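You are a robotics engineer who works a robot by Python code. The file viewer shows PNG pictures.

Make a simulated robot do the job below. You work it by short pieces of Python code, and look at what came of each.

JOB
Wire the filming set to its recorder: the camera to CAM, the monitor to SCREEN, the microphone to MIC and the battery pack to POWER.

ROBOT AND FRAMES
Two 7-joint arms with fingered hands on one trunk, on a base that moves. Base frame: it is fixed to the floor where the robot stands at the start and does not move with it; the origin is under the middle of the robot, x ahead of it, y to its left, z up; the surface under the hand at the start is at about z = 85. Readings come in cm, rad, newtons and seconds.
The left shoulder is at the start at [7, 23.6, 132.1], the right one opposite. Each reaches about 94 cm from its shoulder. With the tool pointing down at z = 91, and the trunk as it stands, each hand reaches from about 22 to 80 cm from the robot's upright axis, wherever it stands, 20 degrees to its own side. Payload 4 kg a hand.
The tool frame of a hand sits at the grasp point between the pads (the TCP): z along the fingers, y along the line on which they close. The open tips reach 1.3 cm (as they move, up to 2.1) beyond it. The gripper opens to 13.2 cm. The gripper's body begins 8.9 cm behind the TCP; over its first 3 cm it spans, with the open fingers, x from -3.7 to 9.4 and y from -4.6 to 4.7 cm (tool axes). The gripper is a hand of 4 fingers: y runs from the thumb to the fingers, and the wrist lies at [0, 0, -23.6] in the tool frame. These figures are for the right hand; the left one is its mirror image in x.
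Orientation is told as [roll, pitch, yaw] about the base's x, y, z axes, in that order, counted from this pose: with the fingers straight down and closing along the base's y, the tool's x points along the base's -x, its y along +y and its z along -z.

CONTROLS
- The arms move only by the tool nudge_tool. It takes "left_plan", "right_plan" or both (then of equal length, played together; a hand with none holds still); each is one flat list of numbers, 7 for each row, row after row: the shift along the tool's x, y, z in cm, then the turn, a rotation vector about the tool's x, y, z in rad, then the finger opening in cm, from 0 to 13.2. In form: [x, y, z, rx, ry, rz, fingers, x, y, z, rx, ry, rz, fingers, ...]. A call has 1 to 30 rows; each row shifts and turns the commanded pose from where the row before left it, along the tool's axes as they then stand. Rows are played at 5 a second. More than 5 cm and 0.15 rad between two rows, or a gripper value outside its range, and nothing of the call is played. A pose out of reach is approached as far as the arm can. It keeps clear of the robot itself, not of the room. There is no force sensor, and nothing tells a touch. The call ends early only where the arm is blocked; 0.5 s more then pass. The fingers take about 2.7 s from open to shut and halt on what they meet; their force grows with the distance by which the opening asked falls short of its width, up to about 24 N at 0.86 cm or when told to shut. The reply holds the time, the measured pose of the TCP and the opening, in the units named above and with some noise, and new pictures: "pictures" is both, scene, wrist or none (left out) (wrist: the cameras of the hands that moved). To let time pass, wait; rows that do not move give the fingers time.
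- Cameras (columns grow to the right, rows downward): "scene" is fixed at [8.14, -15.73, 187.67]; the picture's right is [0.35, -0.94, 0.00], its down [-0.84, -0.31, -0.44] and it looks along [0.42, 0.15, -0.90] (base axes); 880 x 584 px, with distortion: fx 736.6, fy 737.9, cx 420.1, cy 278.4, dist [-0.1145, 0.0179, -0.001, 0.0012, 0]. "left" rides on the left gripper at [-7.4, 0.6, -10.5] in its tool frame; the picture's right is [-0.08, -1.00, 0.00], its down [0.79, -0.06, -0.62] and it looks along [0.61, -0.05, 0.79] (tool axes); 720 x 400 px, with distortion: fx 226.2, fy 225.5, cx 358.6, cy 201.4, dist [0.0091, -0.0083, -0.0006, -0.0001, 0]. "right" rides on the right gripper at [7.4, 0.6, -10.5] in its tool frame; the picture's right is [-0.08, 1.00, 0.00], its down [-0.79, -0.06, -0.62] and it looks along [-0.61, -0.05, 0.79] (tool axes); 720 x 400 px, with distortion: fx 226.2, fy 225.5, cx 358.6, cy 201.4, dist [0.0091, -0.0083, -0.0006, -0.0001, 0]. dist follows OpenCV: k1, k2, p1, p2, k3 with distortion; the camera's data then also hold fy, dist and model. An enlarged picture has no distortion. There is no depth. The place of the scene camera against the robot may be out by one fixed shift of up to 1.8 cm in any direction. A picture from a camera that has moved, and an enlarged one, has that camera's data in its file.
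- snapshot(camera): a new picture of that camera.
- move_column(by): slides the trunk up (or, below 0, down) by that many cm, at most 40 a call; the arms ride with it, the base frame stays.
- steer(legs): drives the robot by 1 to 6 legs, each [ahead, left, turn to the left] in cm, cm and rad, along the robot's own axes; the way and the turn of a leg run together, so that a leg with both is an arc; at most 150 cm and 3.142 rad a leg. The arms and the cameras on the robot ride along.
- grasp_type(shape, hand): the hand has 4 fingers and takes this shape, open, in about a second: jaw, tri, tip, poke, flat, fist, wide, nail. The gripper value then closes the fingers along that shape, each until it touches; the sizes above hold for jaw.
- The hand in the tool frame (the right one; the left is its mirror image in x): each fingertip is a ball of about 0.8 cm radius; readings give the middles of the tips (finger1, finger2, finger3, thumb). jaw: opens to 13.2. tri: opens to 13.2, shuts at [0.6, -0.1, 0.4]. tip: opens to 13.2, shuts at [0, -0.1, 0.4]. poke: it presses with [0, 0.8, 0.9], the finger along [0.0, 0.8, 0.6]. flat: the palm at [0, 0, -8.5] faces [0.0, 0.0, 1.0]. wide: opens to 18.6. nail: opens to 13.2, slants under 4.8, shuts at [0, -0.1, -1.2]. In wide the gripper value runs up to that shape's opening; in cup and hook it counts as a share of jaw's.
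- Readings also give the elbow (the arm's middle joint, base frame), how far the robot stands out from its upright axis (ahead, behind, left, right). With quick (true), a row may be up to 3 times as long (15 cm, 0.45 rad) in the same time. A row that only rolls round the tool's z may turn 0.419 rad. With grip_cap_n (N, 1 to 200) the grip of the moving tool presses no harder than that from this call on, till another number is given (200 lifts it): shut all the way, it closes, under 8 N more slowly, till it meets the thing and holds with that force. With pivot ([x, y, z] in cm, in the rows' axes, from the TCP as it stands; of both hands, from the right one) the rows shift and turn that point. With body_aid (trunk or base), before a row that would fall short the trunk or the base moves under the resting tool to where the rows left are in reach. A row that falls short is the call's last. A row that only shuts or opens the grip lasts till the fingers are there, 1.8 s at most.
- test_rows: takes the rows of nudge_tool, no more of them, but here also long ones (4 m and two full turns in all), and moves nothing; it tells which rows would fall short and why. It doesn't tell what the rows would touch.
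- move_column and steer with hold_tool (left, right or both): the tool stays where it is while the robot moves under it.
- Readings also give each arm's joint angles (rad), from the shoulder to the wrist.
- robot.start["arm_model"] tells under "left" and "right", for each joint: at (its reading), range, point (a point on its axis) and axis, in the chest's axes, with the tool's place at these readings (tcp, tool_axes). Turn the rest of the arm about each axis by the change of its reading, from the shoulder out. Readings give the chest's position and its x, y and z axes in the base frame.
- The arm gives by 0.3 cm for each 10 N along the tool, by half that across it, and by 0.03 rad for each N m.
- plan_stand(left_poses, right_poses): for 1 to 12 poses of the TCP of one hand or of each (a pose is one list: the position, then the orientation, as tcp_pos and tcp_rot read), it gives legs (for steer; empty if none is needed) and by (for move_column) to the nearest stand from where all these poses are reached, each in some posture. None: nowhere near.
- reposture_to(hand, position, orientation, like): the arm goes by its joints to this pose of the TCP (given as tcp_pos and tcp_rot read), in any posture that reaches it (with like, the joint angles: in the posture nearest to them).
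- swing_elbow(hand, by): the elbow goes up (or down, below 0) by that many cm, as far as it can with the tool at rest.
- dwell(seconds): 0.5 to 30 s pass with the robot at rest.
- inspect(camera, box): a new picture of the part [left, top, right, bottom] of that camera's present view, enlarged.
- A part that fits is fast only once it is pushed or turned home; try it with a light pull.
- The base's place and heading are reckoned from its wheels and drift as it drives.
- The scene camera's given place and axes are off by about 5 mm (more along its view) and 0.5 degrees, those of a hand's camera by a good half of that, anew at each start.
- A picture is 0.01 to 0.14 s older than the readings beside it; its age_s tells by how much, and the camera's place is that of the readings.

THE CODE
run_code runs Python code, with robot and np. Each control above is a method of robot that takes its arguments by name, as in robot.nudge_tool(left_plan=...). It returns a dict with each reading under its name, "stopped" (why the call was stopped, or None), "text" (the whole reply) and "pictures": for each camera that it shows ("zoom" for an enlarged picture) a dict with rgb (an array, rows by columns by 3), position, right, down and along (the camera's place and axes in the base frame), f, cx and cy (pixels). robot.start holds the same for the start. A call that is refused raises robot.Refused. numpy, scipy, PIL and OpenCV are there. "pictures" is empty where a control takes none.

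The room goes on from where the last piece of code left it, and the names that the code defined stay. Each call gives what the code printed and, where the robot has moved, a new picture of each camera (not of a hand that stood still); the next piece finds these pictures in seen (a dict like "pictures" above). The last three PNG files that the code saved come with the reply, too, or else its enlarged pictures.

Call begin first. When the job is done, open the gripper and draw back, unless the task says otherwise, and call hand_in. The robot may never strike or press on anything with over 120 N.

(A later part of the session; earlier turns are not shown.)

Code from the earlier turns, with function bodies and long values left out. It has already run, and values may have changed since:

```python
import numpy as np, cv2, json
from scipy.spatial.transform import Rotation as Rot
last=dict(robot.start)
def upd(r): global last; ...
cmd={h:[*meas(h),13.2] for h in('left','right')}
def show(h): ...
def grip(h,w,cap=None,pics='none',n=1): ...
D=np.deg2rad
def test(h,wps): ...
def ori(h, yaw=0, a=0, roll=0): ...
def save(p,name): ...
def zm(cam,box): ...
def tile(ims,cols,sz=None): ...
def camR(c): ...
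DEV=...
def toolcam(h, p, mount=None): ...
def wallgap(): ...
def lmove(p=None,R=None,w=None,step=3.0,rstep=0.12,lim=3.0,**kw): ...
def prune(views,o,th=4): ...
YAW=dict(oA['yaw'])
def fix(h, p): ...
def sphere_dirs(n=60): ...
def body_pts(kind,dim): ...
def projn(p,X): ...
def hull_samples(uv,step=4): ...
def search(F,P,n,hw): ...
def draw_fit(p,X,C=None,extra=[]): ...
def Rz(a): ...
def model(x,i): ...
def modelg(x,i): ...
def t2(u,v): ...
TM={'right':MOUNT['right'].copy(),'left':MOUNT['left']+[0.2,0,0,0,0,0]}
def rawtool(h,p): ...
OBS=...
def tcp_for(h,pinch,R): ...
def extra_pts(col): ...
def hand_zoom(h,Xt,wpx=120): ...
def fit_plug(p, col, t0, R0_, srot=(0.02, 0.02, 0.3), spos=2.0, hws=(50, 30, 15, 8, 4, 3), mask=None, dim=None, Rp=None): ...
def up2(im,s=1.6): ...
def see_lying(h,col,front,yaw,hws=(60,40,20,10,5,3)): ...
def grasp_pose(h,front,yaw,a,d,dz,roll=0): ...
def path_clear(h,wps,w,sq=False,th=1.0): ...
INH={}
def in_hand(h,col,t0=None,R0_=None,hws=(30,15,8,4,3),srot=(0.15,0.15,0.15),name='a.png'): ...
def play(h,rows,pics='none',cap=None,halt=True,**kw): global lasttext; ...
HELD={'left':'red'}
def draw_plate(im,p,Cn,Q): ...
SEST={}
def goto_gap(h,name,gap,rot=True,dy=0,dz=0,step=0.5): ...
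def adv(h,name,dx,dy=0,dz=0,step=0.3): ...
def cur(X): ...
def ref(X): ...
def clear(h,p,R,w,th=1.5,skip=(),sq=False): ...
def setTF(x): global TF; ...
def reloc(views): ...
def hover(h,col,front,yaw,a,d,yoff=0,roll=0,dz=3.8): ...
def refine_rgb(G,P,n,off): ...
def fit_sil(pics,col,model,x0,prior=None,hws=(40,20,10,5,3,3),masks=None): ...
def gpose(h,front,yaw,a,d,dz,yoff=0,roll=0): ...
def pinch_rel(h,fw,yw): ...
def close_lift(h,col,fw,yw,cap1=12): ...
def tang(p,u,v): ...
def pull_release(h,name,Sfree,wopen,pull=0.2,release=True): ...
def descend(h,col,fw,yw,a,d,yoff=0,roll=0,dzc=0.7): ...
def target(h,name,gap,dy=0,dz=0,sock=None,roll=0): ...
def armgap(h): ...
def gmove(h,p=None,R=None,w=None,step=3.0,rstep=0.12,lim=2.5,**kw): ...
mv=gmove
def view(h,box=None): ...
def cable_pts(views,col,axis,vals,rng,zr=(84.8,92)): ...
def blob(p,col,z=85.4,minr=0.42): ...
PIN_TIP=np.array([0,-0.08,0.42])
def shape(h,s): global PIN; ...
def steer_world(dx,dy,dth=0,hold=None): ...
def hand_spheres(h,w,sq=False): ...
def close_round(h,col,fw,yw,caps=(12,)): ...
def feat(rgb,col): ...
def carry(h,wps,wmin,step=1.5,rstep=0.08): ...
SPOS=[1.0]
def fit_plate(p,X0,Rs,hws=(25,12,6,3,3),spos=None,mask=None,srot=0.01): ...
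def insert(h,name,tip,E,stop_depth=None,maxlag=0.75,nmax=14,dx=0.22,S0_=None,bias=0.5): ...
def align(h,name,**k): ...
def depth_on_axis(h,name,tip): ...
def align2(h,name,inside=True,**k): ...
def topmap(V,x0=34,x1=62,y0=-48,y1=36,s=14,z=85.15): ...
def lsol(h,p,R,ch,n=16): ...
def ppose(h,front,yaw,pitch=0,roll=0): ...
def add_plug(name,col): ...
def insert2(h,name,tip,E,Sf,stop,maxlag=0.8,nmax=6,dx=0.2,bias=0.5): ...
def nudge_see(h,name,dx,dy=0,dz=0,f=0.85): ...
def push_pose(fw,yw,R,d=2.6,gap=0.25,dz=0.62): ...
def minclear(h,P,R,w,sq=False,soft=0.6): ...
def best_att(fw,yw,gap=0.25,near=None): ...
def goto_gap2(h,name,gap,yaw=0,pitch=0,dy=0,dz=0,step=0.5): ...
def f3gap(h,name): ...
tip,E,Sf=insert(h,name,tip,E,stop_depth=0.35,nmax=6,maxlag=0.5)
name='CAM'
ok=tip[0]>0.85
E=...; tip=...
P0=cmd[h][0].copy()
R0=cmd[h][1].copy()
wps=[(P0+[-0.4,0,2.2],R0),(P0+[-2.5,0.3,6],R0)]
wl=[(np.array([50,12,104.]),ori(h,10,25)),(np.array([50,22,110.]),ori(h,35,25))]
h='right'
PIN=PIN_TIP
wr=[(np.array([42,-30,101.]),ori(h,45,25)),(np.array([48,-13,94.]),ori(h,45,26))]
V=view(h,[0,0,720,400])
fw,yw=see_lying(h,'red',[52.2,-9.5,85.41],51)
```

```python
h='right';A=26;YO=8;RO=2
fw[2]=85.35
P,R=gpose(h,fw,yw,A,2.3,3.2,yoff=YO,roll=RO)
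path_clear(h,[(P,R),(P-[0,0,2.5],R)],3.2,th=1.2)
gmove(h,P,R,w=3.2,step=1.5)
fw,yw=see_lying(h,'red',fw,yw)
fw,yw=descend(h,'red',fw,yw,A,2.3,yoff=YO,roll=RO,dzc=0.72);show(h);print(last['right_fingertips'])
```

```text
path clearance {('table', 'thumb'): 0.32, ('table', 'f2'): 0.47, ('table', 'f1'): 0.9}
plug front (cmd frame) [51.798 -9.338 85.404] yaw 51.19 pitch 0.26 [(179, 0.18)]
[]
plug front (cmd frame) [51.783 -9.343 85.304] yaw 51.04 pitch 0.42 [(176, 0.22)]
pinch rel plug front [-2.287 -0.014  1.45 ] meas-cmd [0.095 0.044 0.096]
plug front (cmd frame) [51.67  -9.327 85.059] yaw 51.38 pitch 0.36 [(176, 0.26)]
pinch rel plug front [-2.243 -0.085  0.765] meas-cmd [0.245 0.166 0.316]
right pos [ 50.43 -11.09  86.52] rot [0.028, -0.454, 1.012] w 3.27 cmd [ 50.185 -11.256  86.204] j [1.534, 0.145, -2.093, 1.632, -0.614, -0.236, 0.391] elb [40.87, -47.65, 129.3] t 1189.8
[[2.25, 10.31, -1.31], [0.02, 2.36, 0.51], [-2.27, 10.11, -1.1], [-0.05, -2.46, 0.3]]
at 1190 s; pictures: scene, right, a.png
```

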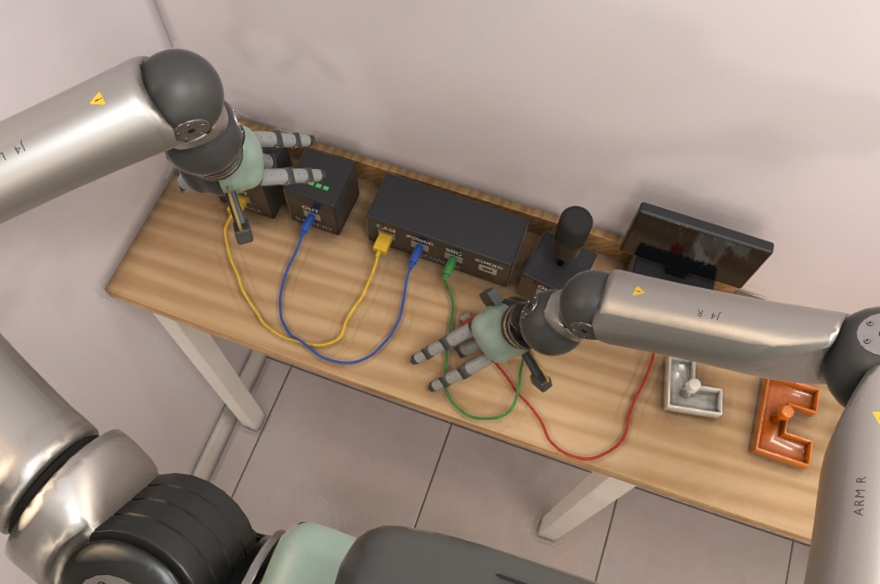

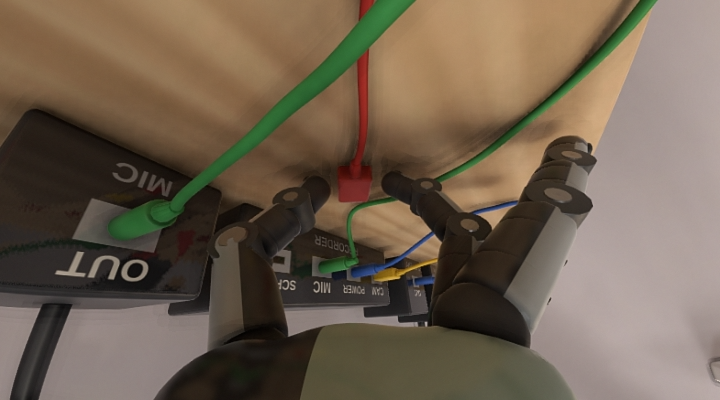

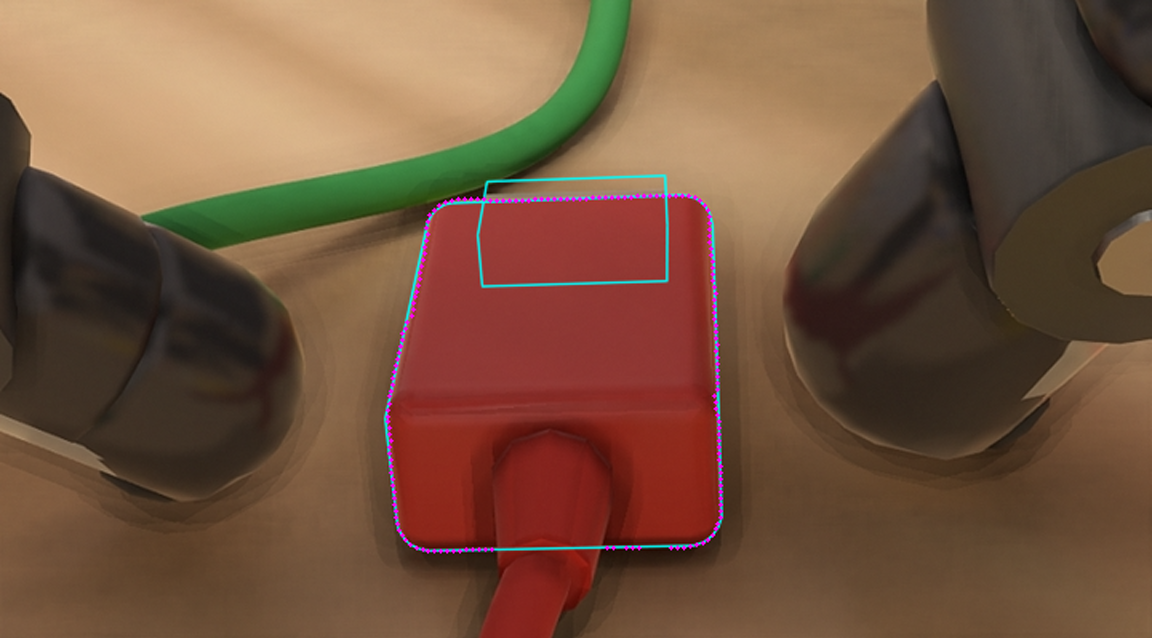

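```python
h='right';name='SCREEN'
mv(h,cmd[h][0]+[0,0,0.12]+Rz(D(yw))@[-0.05,0.08,0],step=0.3);fw=fw+[0,0,0.11]
HELD[h]='red';P,R=cmd[h][0],cmd[h][1];INH[h]=(R.T@(fw-P),R.T@Rz(D(yw)))
grip(h,0.9,cap=4,n=6);print(last[h+'_width'],last[h+'_fingertips'])
ims=[in_hand(h,'red',name=None)[2][:396]]
mv(h,cmd[h][0]+[0,0,0.9],step=0.45);grip(h,0.9,cap=10,n=1);mv(h,cmd[h][0]+[0,0,2.0],step=0.6)
grip(h,0.9,cap=200,n=3);upd(robot.dwell(seconds=1));print(last[h+'_width'],last[h+'_fingertips'])
ims.append(in_hand(h,'red',name=None)[2][:396]);save(tile(ims,2),'a.png')
print('plug in hand',Rot.from_matrix(ori(h,0,A)@INH[h][1]).as_euler('xyz',degrees=True))
p_,R_=target(h,name,-0.92);print('home',clear(h,p_,R_,1.7,th=1.5,sq=True),clear(h,p_,R_,2.8,th=1.2))
```

```text
1.84 [[2.28, 8.79, -0.15], [0.03, 1.59, 0.47], [-2.25, 9.43, -0.55], [0.02, -1.87, 0.43]]
in hand [-1.646 -0.343  2.114] pinch in plug frame [-2.229 -0.027  0.824] world rpy [ 0.262 -0.348 52.213] [(151, 0.22)]
1.7 [[2.27, 7.81, 0.41], [0.04, 1.6, 0.53], [-2.27, 7.81, 0.36], [0.01, -1.74, 0.31]]
in hand [-1.702 -0.281  2.165] pinch in plug frame [-2.287 -0.12   0.861] world rpy [-1.827 -0.872 52.457] [(151, 0.19)]
plug in hand [-3.814 -1.101 -6.554]
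home [('rec', 'thumb', 1.2), ('rec', 'f3', 0.27), ('p_MIC1', 'f1', -0.07), ('p_MIC2', 'f1', 0.75)] [('rec', 'thumb', 1.14), ('rec', 'f3', 1.04), ('p_POWER1', 'f1', 1.01), ('p_POWER2', 'f1', 0.9)]
at 1197 s; pictures: scene, right, a.png
```

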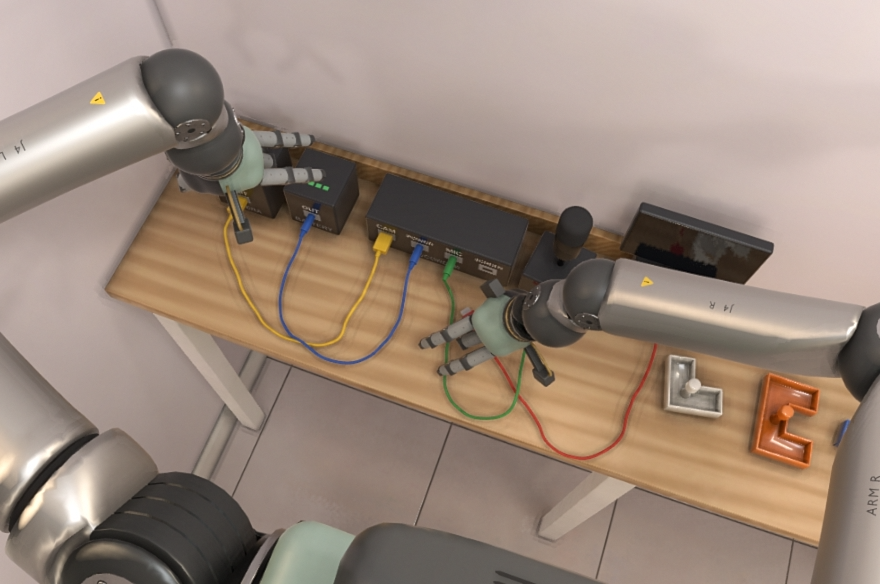

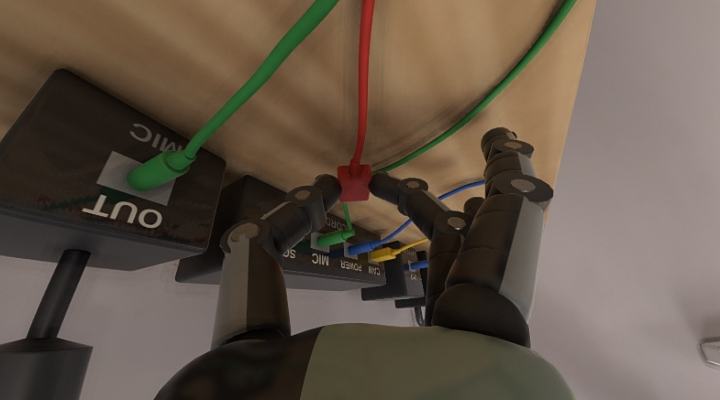

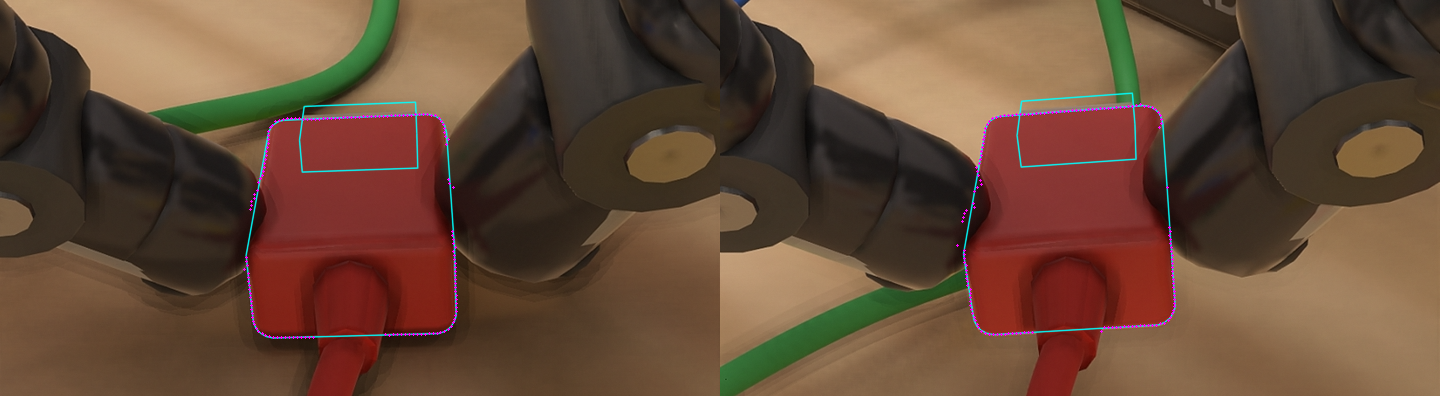

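```python
h='right';name='SCREEN';add_plug('MIC','grn')
wps=[ppose(h,[52,-9.5,91],45),ppose(h,[54,-10,91.5],5),target(h,name,3.0,dz=0.5)]
path_clear(h,wps,1.7,sq=True,th=1.5);r=test(h,wps)
carry(h,wps,1.3)
in_hand(h,'red',name=None)
SEST.pop((h,name),None);tip,E=align(h,name);show(h);f3gap(h,name)
```

```text
path clearance {('p_MIC2', 'f1'): 1.19}
every row is in reach
right fingertips at the last pose, as now bent (base frame): [[50.4, -2.2, 89.8], [53.1, -8.2, 90.3], [54.5, -2.0, 91.9], [53.4, -11.6, 90.2]]
[ 50.3 -11.3  92.2] w 1.7 gap 16.0 [41.08, -48.83, 132.13]
[ 51.5 -10.3  92.7] w 1.68 gap 19.3 [40.96, -41.62, 130.73]
[ 52.9 -10.   90.5] w 1.68 gap 17.2 [40.45, -39.78, 129.0]
in hand [-1.706 -0.257  2.169] pinch in plug frame [-2.284 -0.134  0.875] world rpy [-0.748 -0.405 -0.146] [(137, 0.3)]
tip rel socket [-2.758  0.012  0.549] rpy [-0.528 -0.352  0.647] | sock cmd [59.081 -9.977 88.75 ] pinch [-2.289 -0.128  0.88 ] [(121, 0.23)] (array([36, 34,  1, 35]), 0.05)
   meas-cmd [0.195 0.184 0.026] [-0.22  -0.195  0.051] w 1.68
right pos [53.14 -9.83 90.57] rot [0.073, -0.443, 0.072] w 1.68 cmd [ 52.945 -10.014  90.544] j [1.522, -0.073, -1.909, 1.511, -1.124, -0.468, 1.471] elb [40.45, -39.78, 129.0] t 1202.9
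   spare finger gap to the face 3.95
at 1203 s; pictures: scene, right, a.png
```

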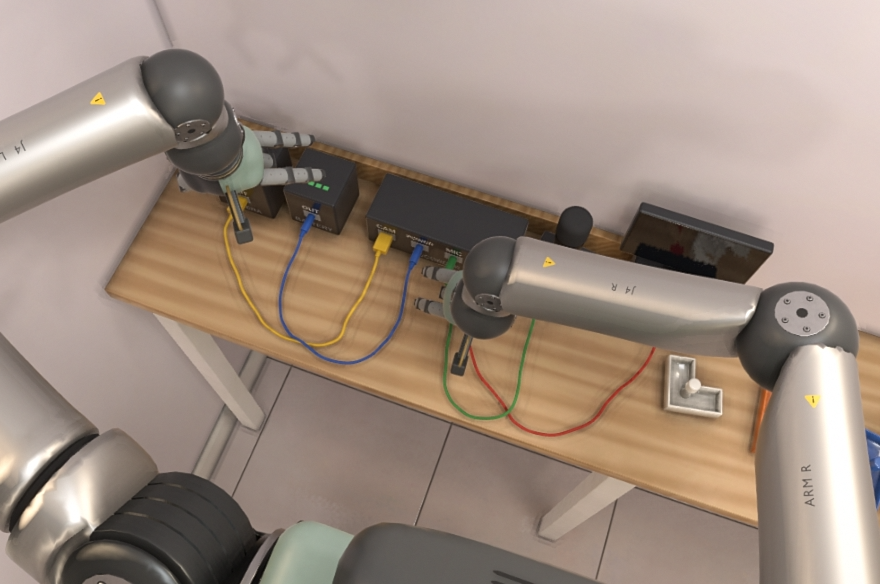

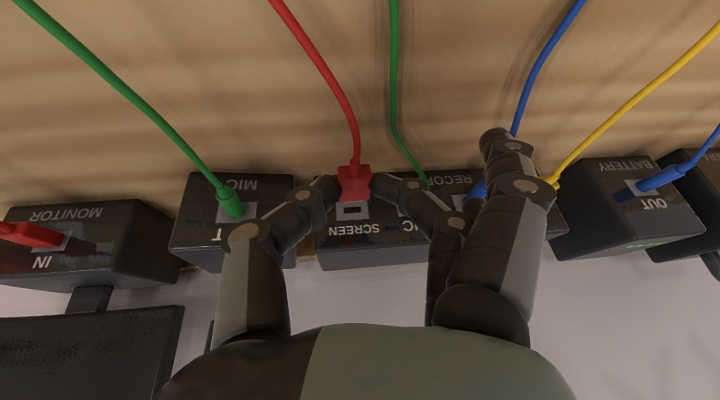

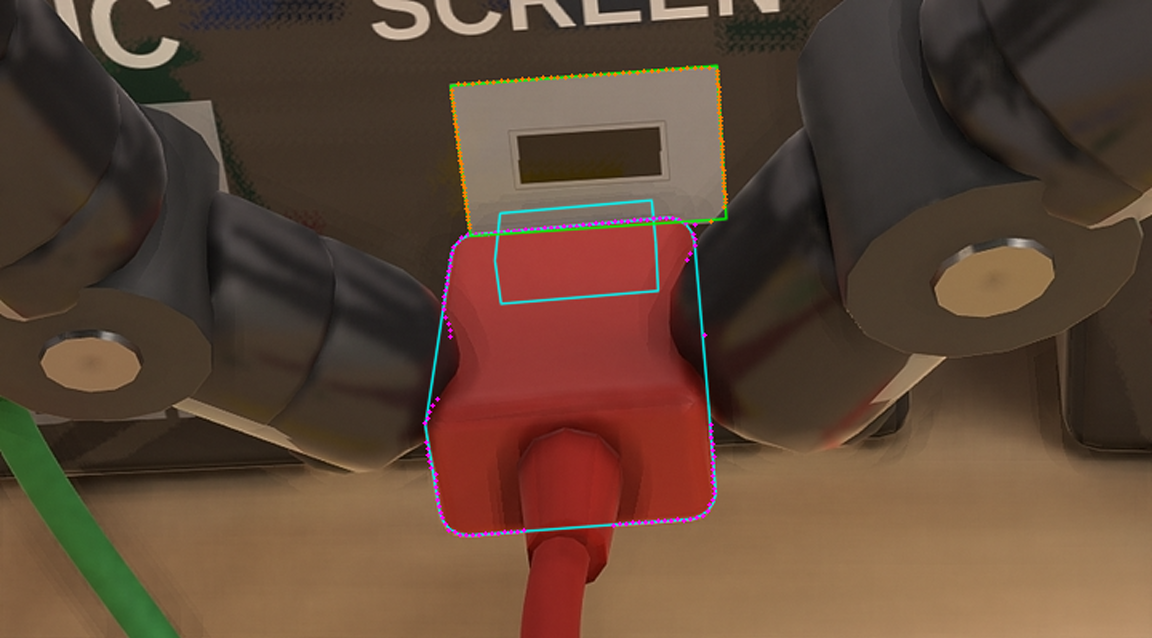

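```python
h='right';name='SCREEN'
goto_gap2(h,name,1.3,yaw=2);tip,E=align(h,name);f3gap(h,name)
goto_gap2(h,name,0.4,yaw=2);tip,E=align(h,name);f3gap(h,name)
```

```text
tip rel socket [-1.33  -0.039  0.013] rpy [-0.223  0.282  1.833] | sock cmd [59.051 -9.95  88.764] pinch [-2.232 -0.129  0.837] [(126, 0.22)] (array([36, 29,  0, 33]), 0.06)
   meas-cmd [0.157 0.175 0.015] [-0.621 -0.385 -0.657] w 1.68
   spare finger gap to the face 2.63
tip rel socket [-0.468  0.015  0.033] rpy [ 0.068 -0.59   1.927] | sock cmd [59.102 -9.973 88.76 ] pinch [-2.207 -0.126  0.841] [(128, 0.25)] (array([36, 20,  0, 26]), 0.1)
   meas-cmd [ 0.162  0.172 -0.016] [-0.09  -0.119 -0.223] w 1.68
   spare finger gap to the face 1.78
at 1206 s; pictures: scene, right, a.png
```

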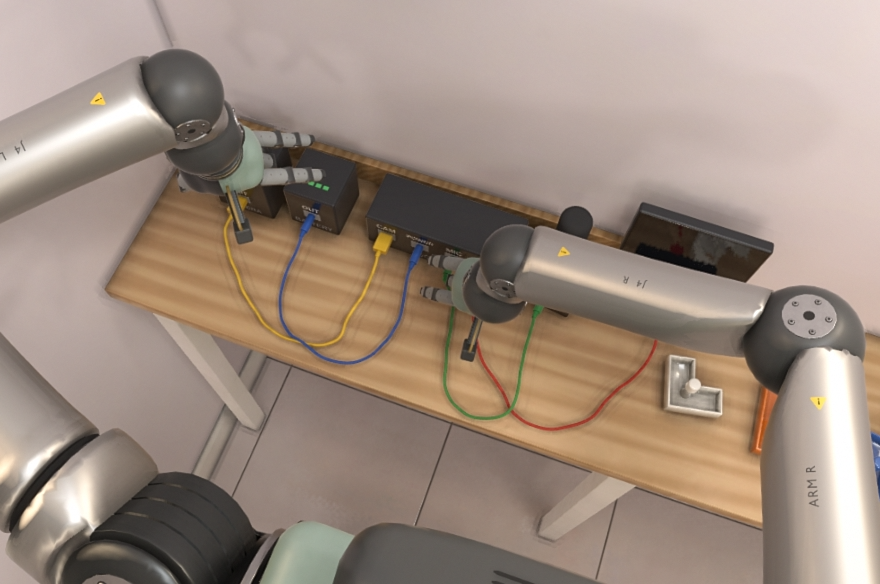

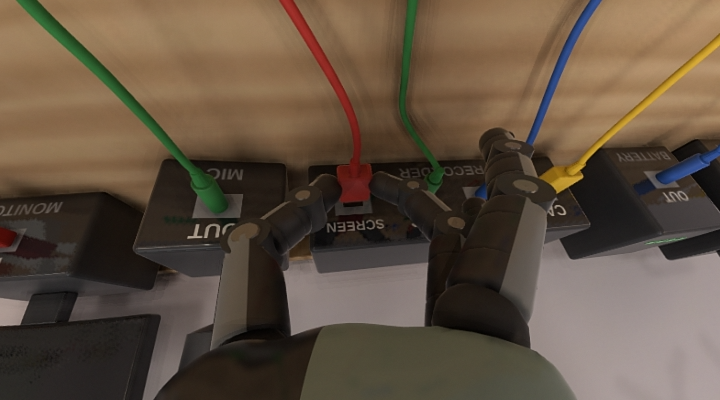

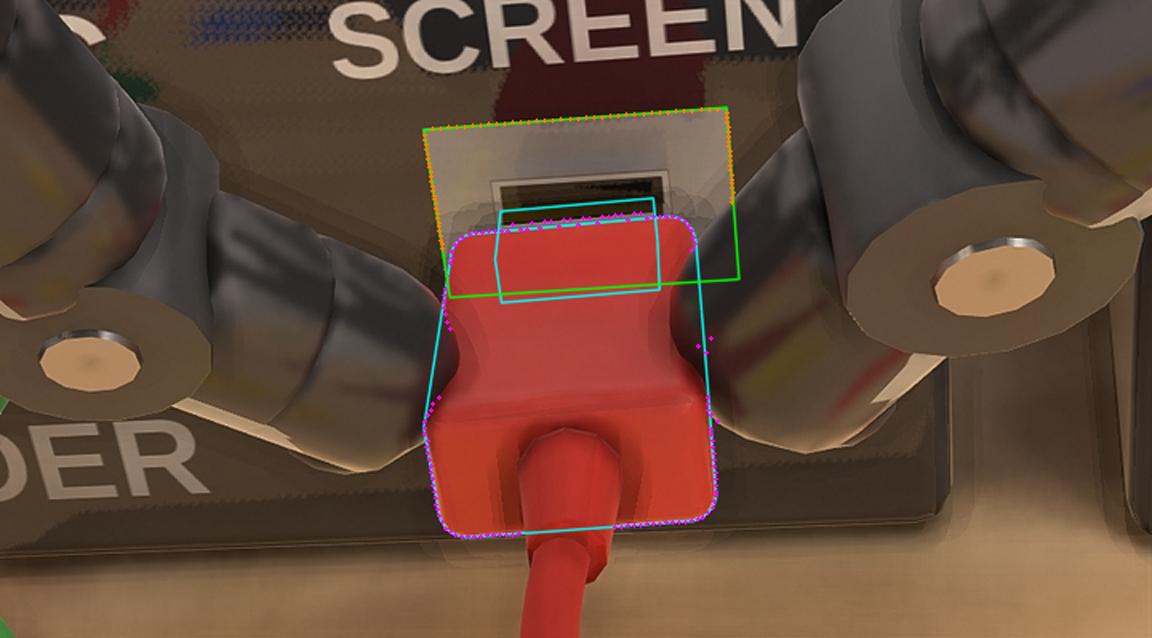

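```python
h='right';name='SCREEN'
tip,E,Sf=insert(h,name,tip,E,stop_depth=0.33,nmax=6,maxlag=0.5);f3gap(h,name)
```

```text
step 0.3 -0.01 -0.03 lag before 0.0
tip rel socket [-0.173 -0.019 -0.034] rpy [ 0.024 -0.738  1.893] | sock cmd [59.121 -9.953 88.79 ] pinch [-2.218 -0.129  0.852] [(130, 0.26)] (array([36, 18,  0, 32]), 0.08)
   meas-cmd [ 0.222  0.04  -0.063] [-0.09  -0.119 -0.223] w 1.68
step 0.22 0.02 0.03 lag before 0.02
tip rel socket [-0.033 -0.03   0.067] rpy [-0.028 -0.723  1.682] | sock cmd [59.198 -9.938 88.723] pinch [-2.213 -0.127  0.852] [(132, 0.22)] (array([36, 14,  0, 29]), 0.12)
   meas-cmd [0.042 0.164 0.133] [-0.09  -0.119 -0.223] w 1.68
step 0.22 0.03 -0.07 lag before 0.09
tip rel socket [0.099 0.019 0.071] rpy [-3.064 -2.096  1.478] | sock cmd [59.245 -9.947 88.732] pinch [-2.155 -0.194  0.835] [(117, 0.12)] (array([36,  8,  0, 26]), 0.1)
   meas-cmd [-0.009  0.096 -0.12 ] [-0.18  -0.127 -0.266] w 1.66
step 0.22 0.06 0.07 lag before 0.14
tip rel socket [-0.038 -0.068  0.491] rpy [ 0.524 -2.011 -0.102] | sock cmd [59.242 -9.947 88.724] pinch [-1.803 -0.087  0.483] [(17, 0.29)] (array([36,  0,  0, 18]), 0.16)
   meas-cmd [ 0.101  0.073 -0.087] [-0.18  -0.127 -0.266] w 0.93
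step 0 0.07 -0.12 lag before 0.14
tip rel socket [ 0.584 -0.015 -0.228] rpy [ 1.934 -2.782 -0.408] | sock cmd [ 59.188 -10.007  88.674] pinch [-2.334  0.007  1.196] [(28, 0.34)] (array([35,  0,  0, 20]), 0.18)
   meas-cmd [0.16  0.175 0.103] [-0.18  -0.127 -0.266] w 0.94
reached depth
lag [ 0.087 -0.033 -0.086]
   spare finger gap to the face 1.66
at 1212 s; pictures: scene, right, a.png
```

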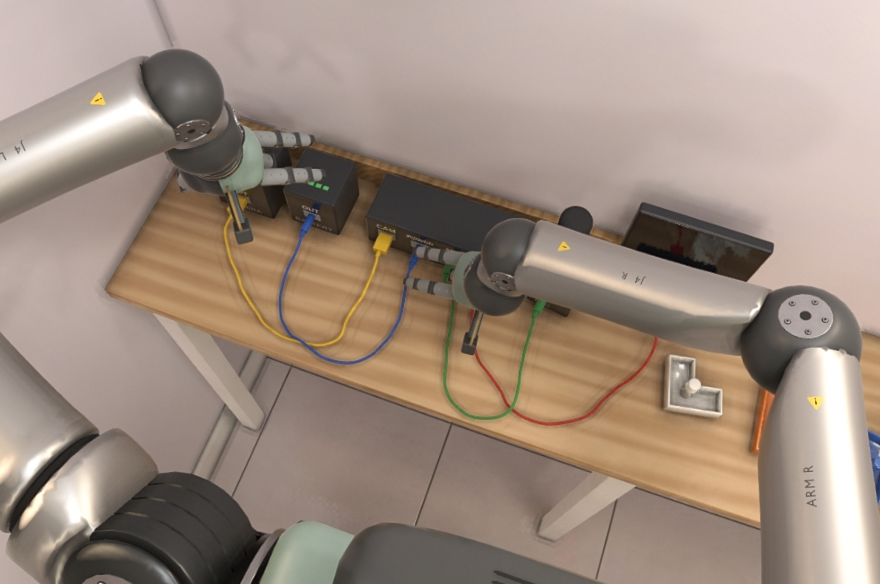

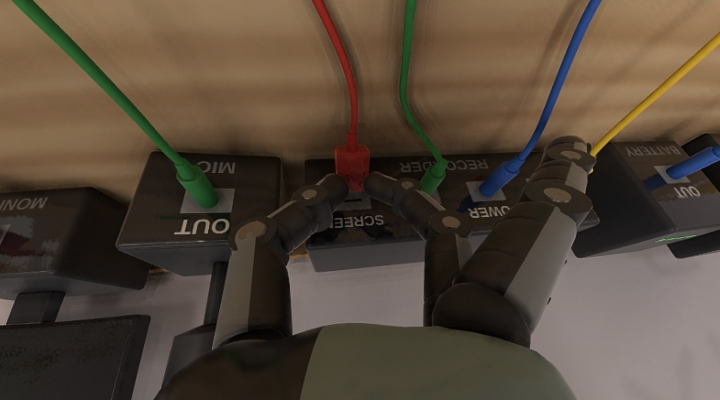

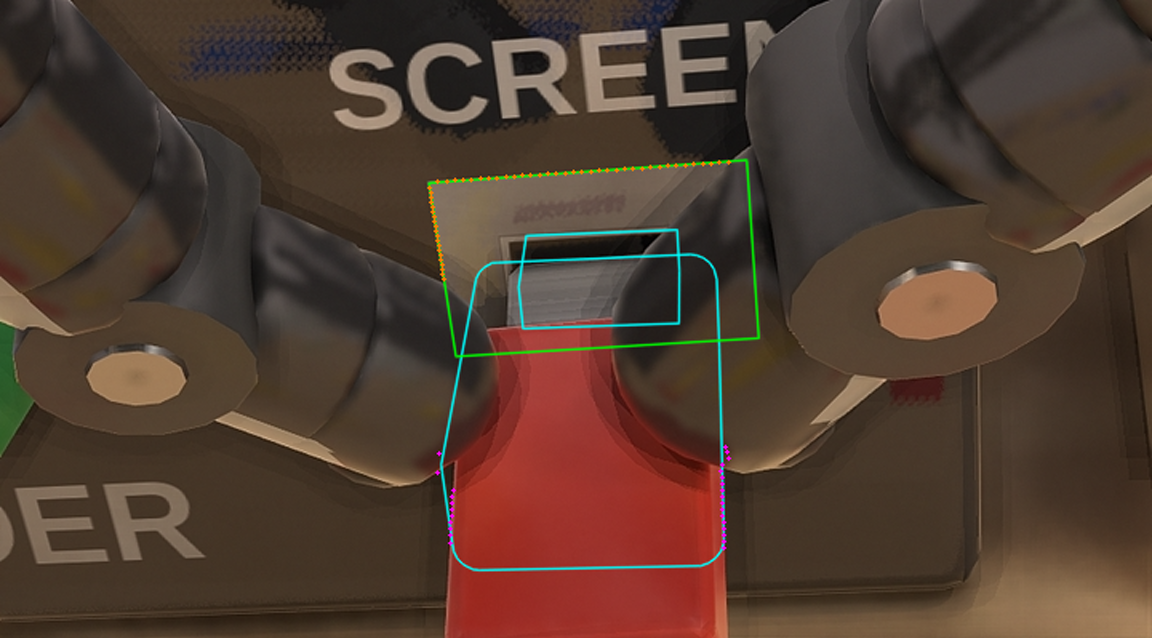

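```python
h='right';name='SCREEN'
grip(h,3.1,n=3);upd(robot.dwell(seconds=0.5))
P,R=cmd[h][0],cmd[h][1];S=SEST[h,name];Rs=Rz(YAW[DEV[name]])
p=toolcam(h,zm(h,[270,105,440,105+170*400/720]) if False else hand_zoom(h,R.T@(S+[-2,0,-1.2]-P),170),TM[h])
best=None
for pit in(-20,-30,-40,-50):
    Rw=Rs@Rot.from_euler('y',D(pit)).as_matrix();f0=S-0.85*Rw[:,0]
    t,Rp,im,st=fit_plug(p,'red',R.T@(f0-P),R.T@Rw,srot=(0.15,0.4,0.2),hws=(40,25,12,6,4,3))
    tipw=Rs.T@(P+R@(t+Rp[:,0]*0.9)-S);E=Rot.from_matrix(Rs.T@R@Rp).as_euler('xyz',degrees=True);print(pit,tipw,E,st,'pinch in plug',Rp.T@(PIN-t))
    sc=st[0][0]/(0.2+st[0][1])
    if best is None or sc>best[0]: best=(sc,t,Rp,im)
save(up2(best[3]),'a.png');save(view(h,[150,40,600,290])['rgb'],'b.png')
```

```text
-20 [-0.192  0.033  0.113] [ -2.625 -27.345  -0.722] [(146, 0.13)] pinch in plug [-1.01  -0.172  1.765]
-30 [-0.191  0.033  0.115] [ -2.7   -27.498  -0.742] [(146, 0.12)] pinch in plug [-1.008 -0.175  1.768]
-40 [-0.19   0.033  0.118] [ -2.783 -27.662  -0.763] [(146, 0.13)] pinch in plug [-1.004 -0.179  1.772]
-50 [-0.19   0.033  0.121] [ -2.875 -27.851  -0.787] [(146, 0.12)] pinch in plug [-1.001 -0.183  1.775]
at 1214 s; pictures: scene, right, a.png, b.png
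```

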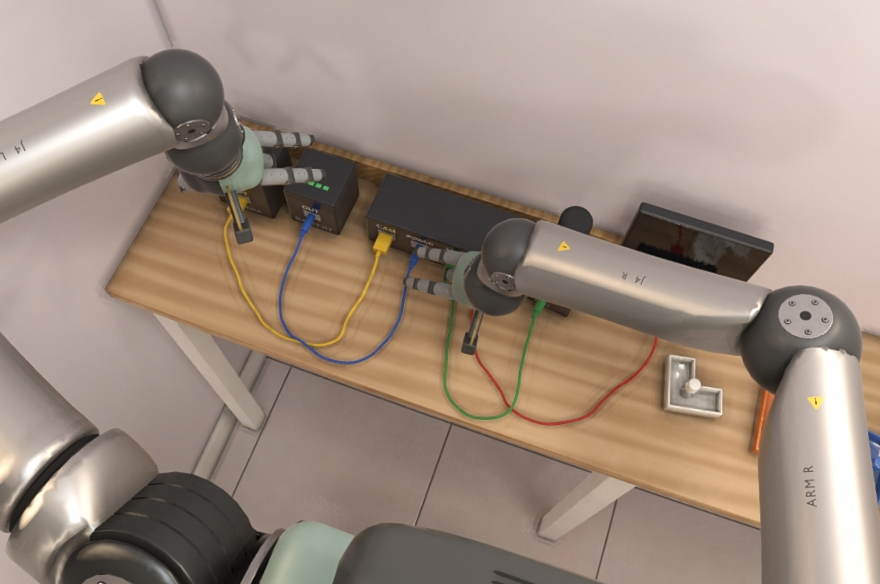

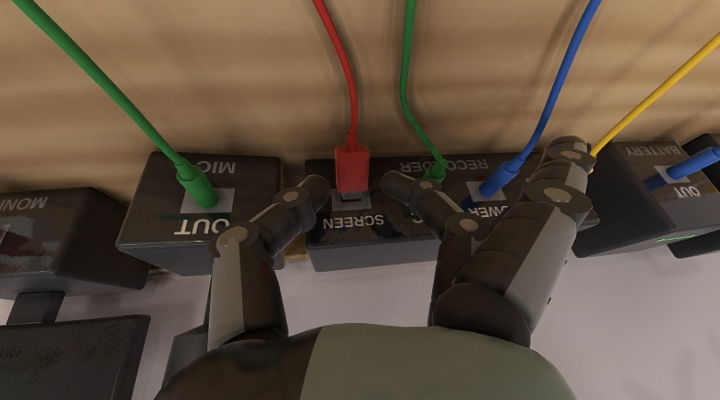

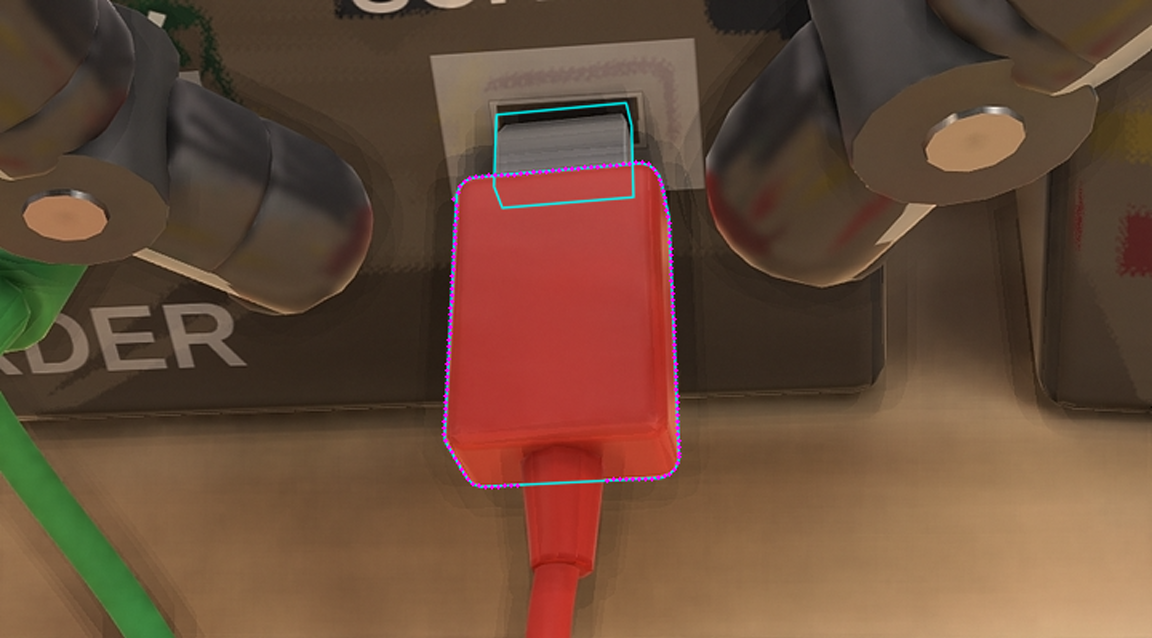

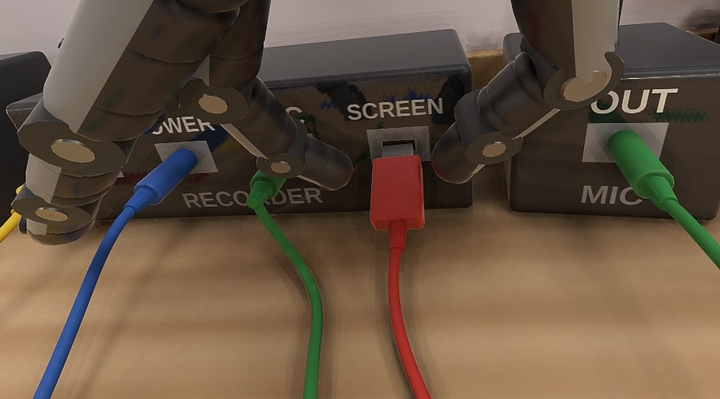

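```python
h='right';name='SCREEN'
_,t,Rp,_=best;PW=(cmd[h][0]+cmd[h][1]@t,cmd[h][1]@Rp)
def refit(PW,hws=(30,15,8,4,3)):
    upd(robot.dwell(seconds=0.5));P,R=cmd[h][0],cmd[h][1];t0=R.T@(PW[0]-P);R0_=R.T@PW[1]
    p=toolcam(h,hand_zoom(h,t0-R0_[:,0]*1.3,140),TM[h])
    t,Rp,im,st=fit_plug(p,'red',t0,R0_,srot=(0.1,0.15,0.15),hws=hws);save(up2(im),'a.png')
    print('pinch in plug',Rp.T@(PIN-t),'plug rpy',Rot.from_matrix(R@Rp).as_euler('xyz',degrees=True),st)
    return (P+R@t,R@Rp)
Rg=ori(h,7.3,40,0)
def gp(PW,d,z): return tcp_for(h,PW[0]+PW[1]@[-d,0,z],Rg)
print('open',clear(h,gp(PW,2.3,0.15),Rg,2.9,th=1.0));print('sq',clear(h,gp(PW,2.3,0.15),Rg,1.8,th=1.0,sq=True))
path_clear(h,[(gp(PW,2.3,1.5),Rg),(gp(PW,2.3,0.15),Rg)],3.0);r=test(h,[(gp(PW,2.3,1.5),Rg),(gp(PW,2.3,0.15),Rg)])
mv(h,gp(PW,2.3,1.5),Rg,step=0.4,rstep=0.05);PW=refit(PW)
save(view(h,[150,40,600,290])['rgb'],'b.png')
```

```text
open [('p_MIC1', 'f2', 0.29), ('p_MIC2', 'f1', 0.31), ('p_MIC2', 'f2', 0.09), ('p_POWER0', 'f3', 0.02), ('p_POWER1', 'f3', -0.13), ('p_POWER2', 'f1', -0.32), ('p_POWER2', 'f3', 0.84)]
sq [('table', 'f1', 0.33), ('p_MIC0', 'f3', 0.77), ('p_MIC1', 'f2', 0.69), ('p_MIC1', 'f3', 0.89), ('p_MIC2', 'f1', -0.9), ('p_MIC2', 'f2', 0.48)]
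path clearance {('p_POWER2', 'f1'): -0.39, ('p_MIC1', 'f2'): 0.26, ('p_MIC2', 'f2'): 0.06, ('p_POWER1', 'f3'): -0.13, ('p_POWER0', 'f3'): 0.02, ('p_MIC2', 'f1'): 0.31, ('p_POWER2', 'f3'): 0.84}
every row is in reach
right fingertips at the last pose, as now bent (base frame): [[52.2, 0.2, 87.2], [56.0, -7.4, 87.4], [56.0, 0.0, 89.9], [56.4, -12.2, 87.6]]
pinch in plug [-2.403 -0.078  1.493] plug rpy [ -3.209 -27.545  -1.435] [(161, 0.17)]
at 1217 s; pictures: scene, right, a.png, b.png
```

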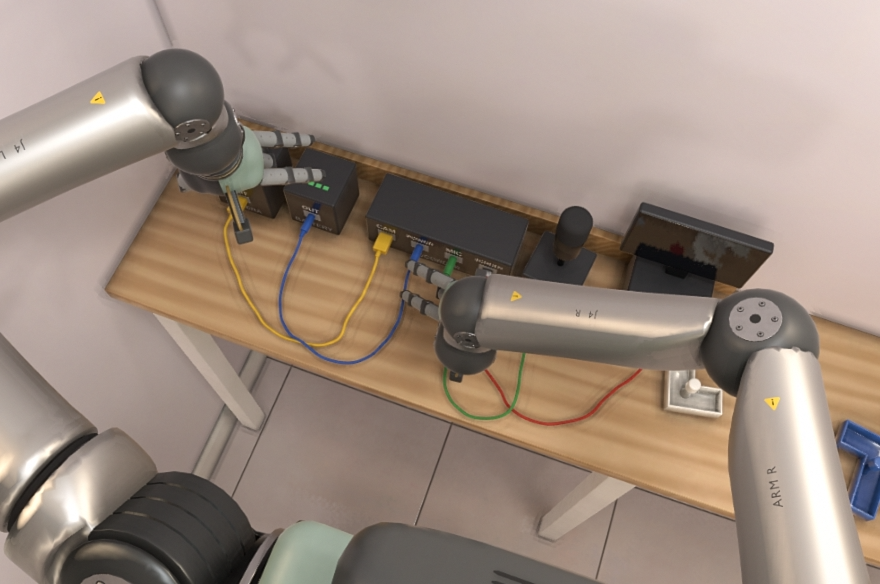

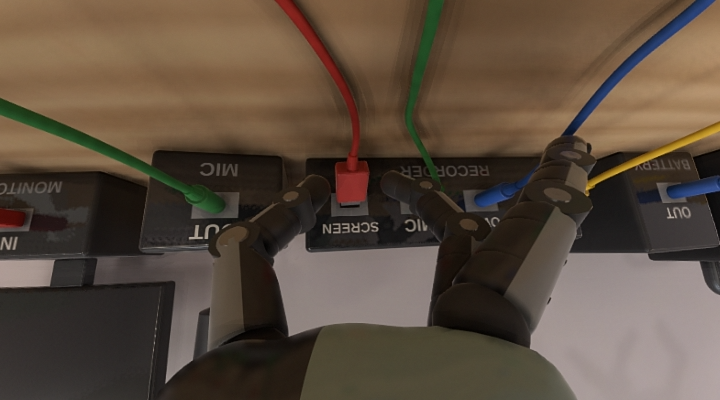

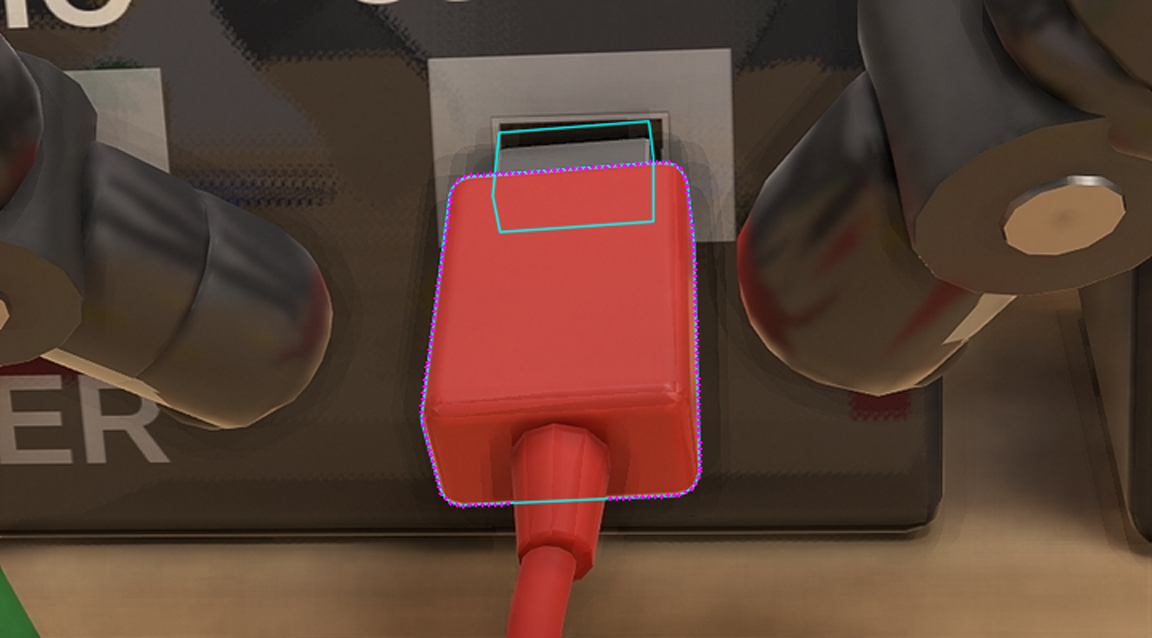

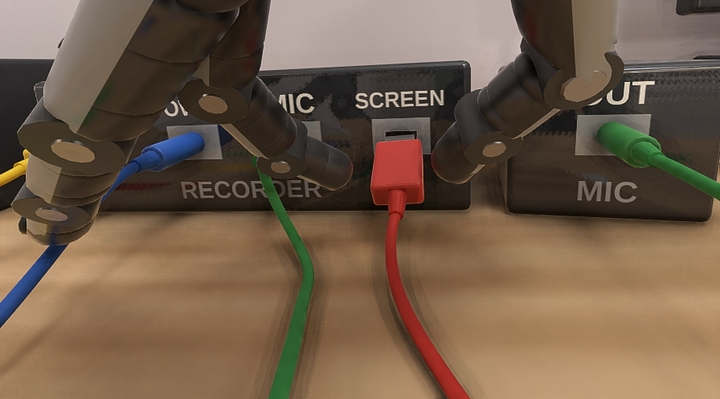

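```python
h='right'
for ya,a,ro in((7.3,40,4),(7.3,40,6),(9,40,4),(7.3,44,4),(7.3,36,4)):
    Rg=ori(h,ya,a,ro);P=gp(PW,2.3,0.15)
    print(ya,a,ro,'open',[c for c in clear(h,P,Rg,2.8,th=0.7)],'\n    sq',clear(h,P,Rg,1.8,th=0.7,sq=True))
```

```text
7.3 40 4 open [('p_MIC1', 'f2', 0.45), ('p_MIC2', 'f1', 0.49), ('p_MIC2', 'f2', 0.31), ('p_POWER0', 'f3', 0.55), ('p_POWER1', 'f3', 0.62), ('p_POWER2', 'f1', -0.4)] 
    sq [('p_MIC2', 'f1', -0.92), ('p_MIC2', 'f2', 0.68)]
7.3 40 6 open [('p_MIC1', 'f2', 0.56), ('p_MIC2', 'f1', 0.62), ('p_MIC2', 'f2', 0.41), ('p_POWER2', 'f1', -0.39)] 
    sq [('p_MIC2', 'f1', -0.81)]
9 40 4 open [('p_MIC1', 'f2', 0.53), ('p_MIC2', 'f1', 0.5), ('p_MIC2', 'f2', 0.36), ('p_POWER0', 'f3', 0.7), ('p_POWER1', 'f3', 0.62), ('p_POWER2', 'f1', -0.28)] 
    sq [('p_MIC2', 'f1', -1.03)]
7.3 44 4 open [('p_MIC1', 'f2', 0.46), ('p_MIC2', 'f1', 0.37), ('p_MIC2', 'f2', 0.29), ('p_POWER0', 'f3', 0.69), ('p_POWER1', 'f3', 0.68), ('p_POWER2', 'f1', -0.42)] 
    sq [('p_MIC2', 'f1', -0.91), ('p_MIC2', 'f2', 0.63)]
7.3 36 4 open [('p_MIC1', 'f2', 0.46), ('p_MIC2', 'f1', 0.65), ('p_MIC2', 'f2', 0.34), ('p_POWER0', 'f3', 0.42), ('p_POWER1', 'f3', 0.54), ('p_POWER2', 'f1', -0.38)] 
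    sq [('p_MIC2', 'f1', -0.77)]
at 1217 s; pictures: none, as the robot has not moved
```

```python
h='right';Rg=ori(h,8,40,4.5)
mv(h,gp(PW,2.33,0.9),Rg,step=0.3,rstep=0.04);grip(h,2.75,n=2);PW=refit(PW,hws=(20,10,5,3))
mv(h,gp(PW,2.33,0.15),Rg,step=0.3);PW=refit(PW,hws=(20,10,5,3))
v=PW[1].T@(cmd[h][0]+cmd[h][1]@PIN-PW[0])
if abs(v[1])<0.2 and abs(v[2]-0.15)<0.2 and abs(v[0]+2.33)<0.25:
    INH[h]=(cmd[h][1].T@(PW[0]-cmd[h][0]),cmd[h][1].T@PW[1])
    grip(h,0.9,cap=4,n=5);print(last[h+'_width'],last[h+'_fingertips']);ims=[in_hand(h,'red',name=None)[2][:396]]
    grip(h,0.9,cap=12,n=3);print(last[h+'_width'],last[h+'_fingertips']);ims.append(in_hand(h,'red',name=None)[2][:396])
    save(tile(ims,2),'b.png')
```

```text
pinch in plug [-2.263 -0.039  0.914] plug rpy [ -2.744 -27.423  -1.437] [(158, 0.17)]
pinch in plug [-2.397  0.085  0.115] plug rpy [ -2.623 -27.261  -1.409] [(162, 0.18)]
1.71 [[2.32, 8.97, -0.22], [0.01, 1.66, 0.5], [-2.37, 8.86, -0.14], [0.01, -1.89, 0.22]]
in hand [-2.138 -0.152  1.26 ] pinch in plug frame [-2.29  -0.096  0.164] world rpy [ -2.359 -22.536   2.28 ] [(182, 0.18)]
1.57 [[2.3, 7.97, 0.3], [-0.03, 1.46, 0.51], [-2.36, 7.98, 0.15], [-0.03, -1.82, 0.32]]
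in hand [-2.13  -0.124  1.244] pinch in plug frame [-2.278 -0.094  0.14 ] world rpy [ -1.126 -22.253   2.901] [(171, 0.16)]
at 1224 s; pictures: scene, right, a.png, b.png
```

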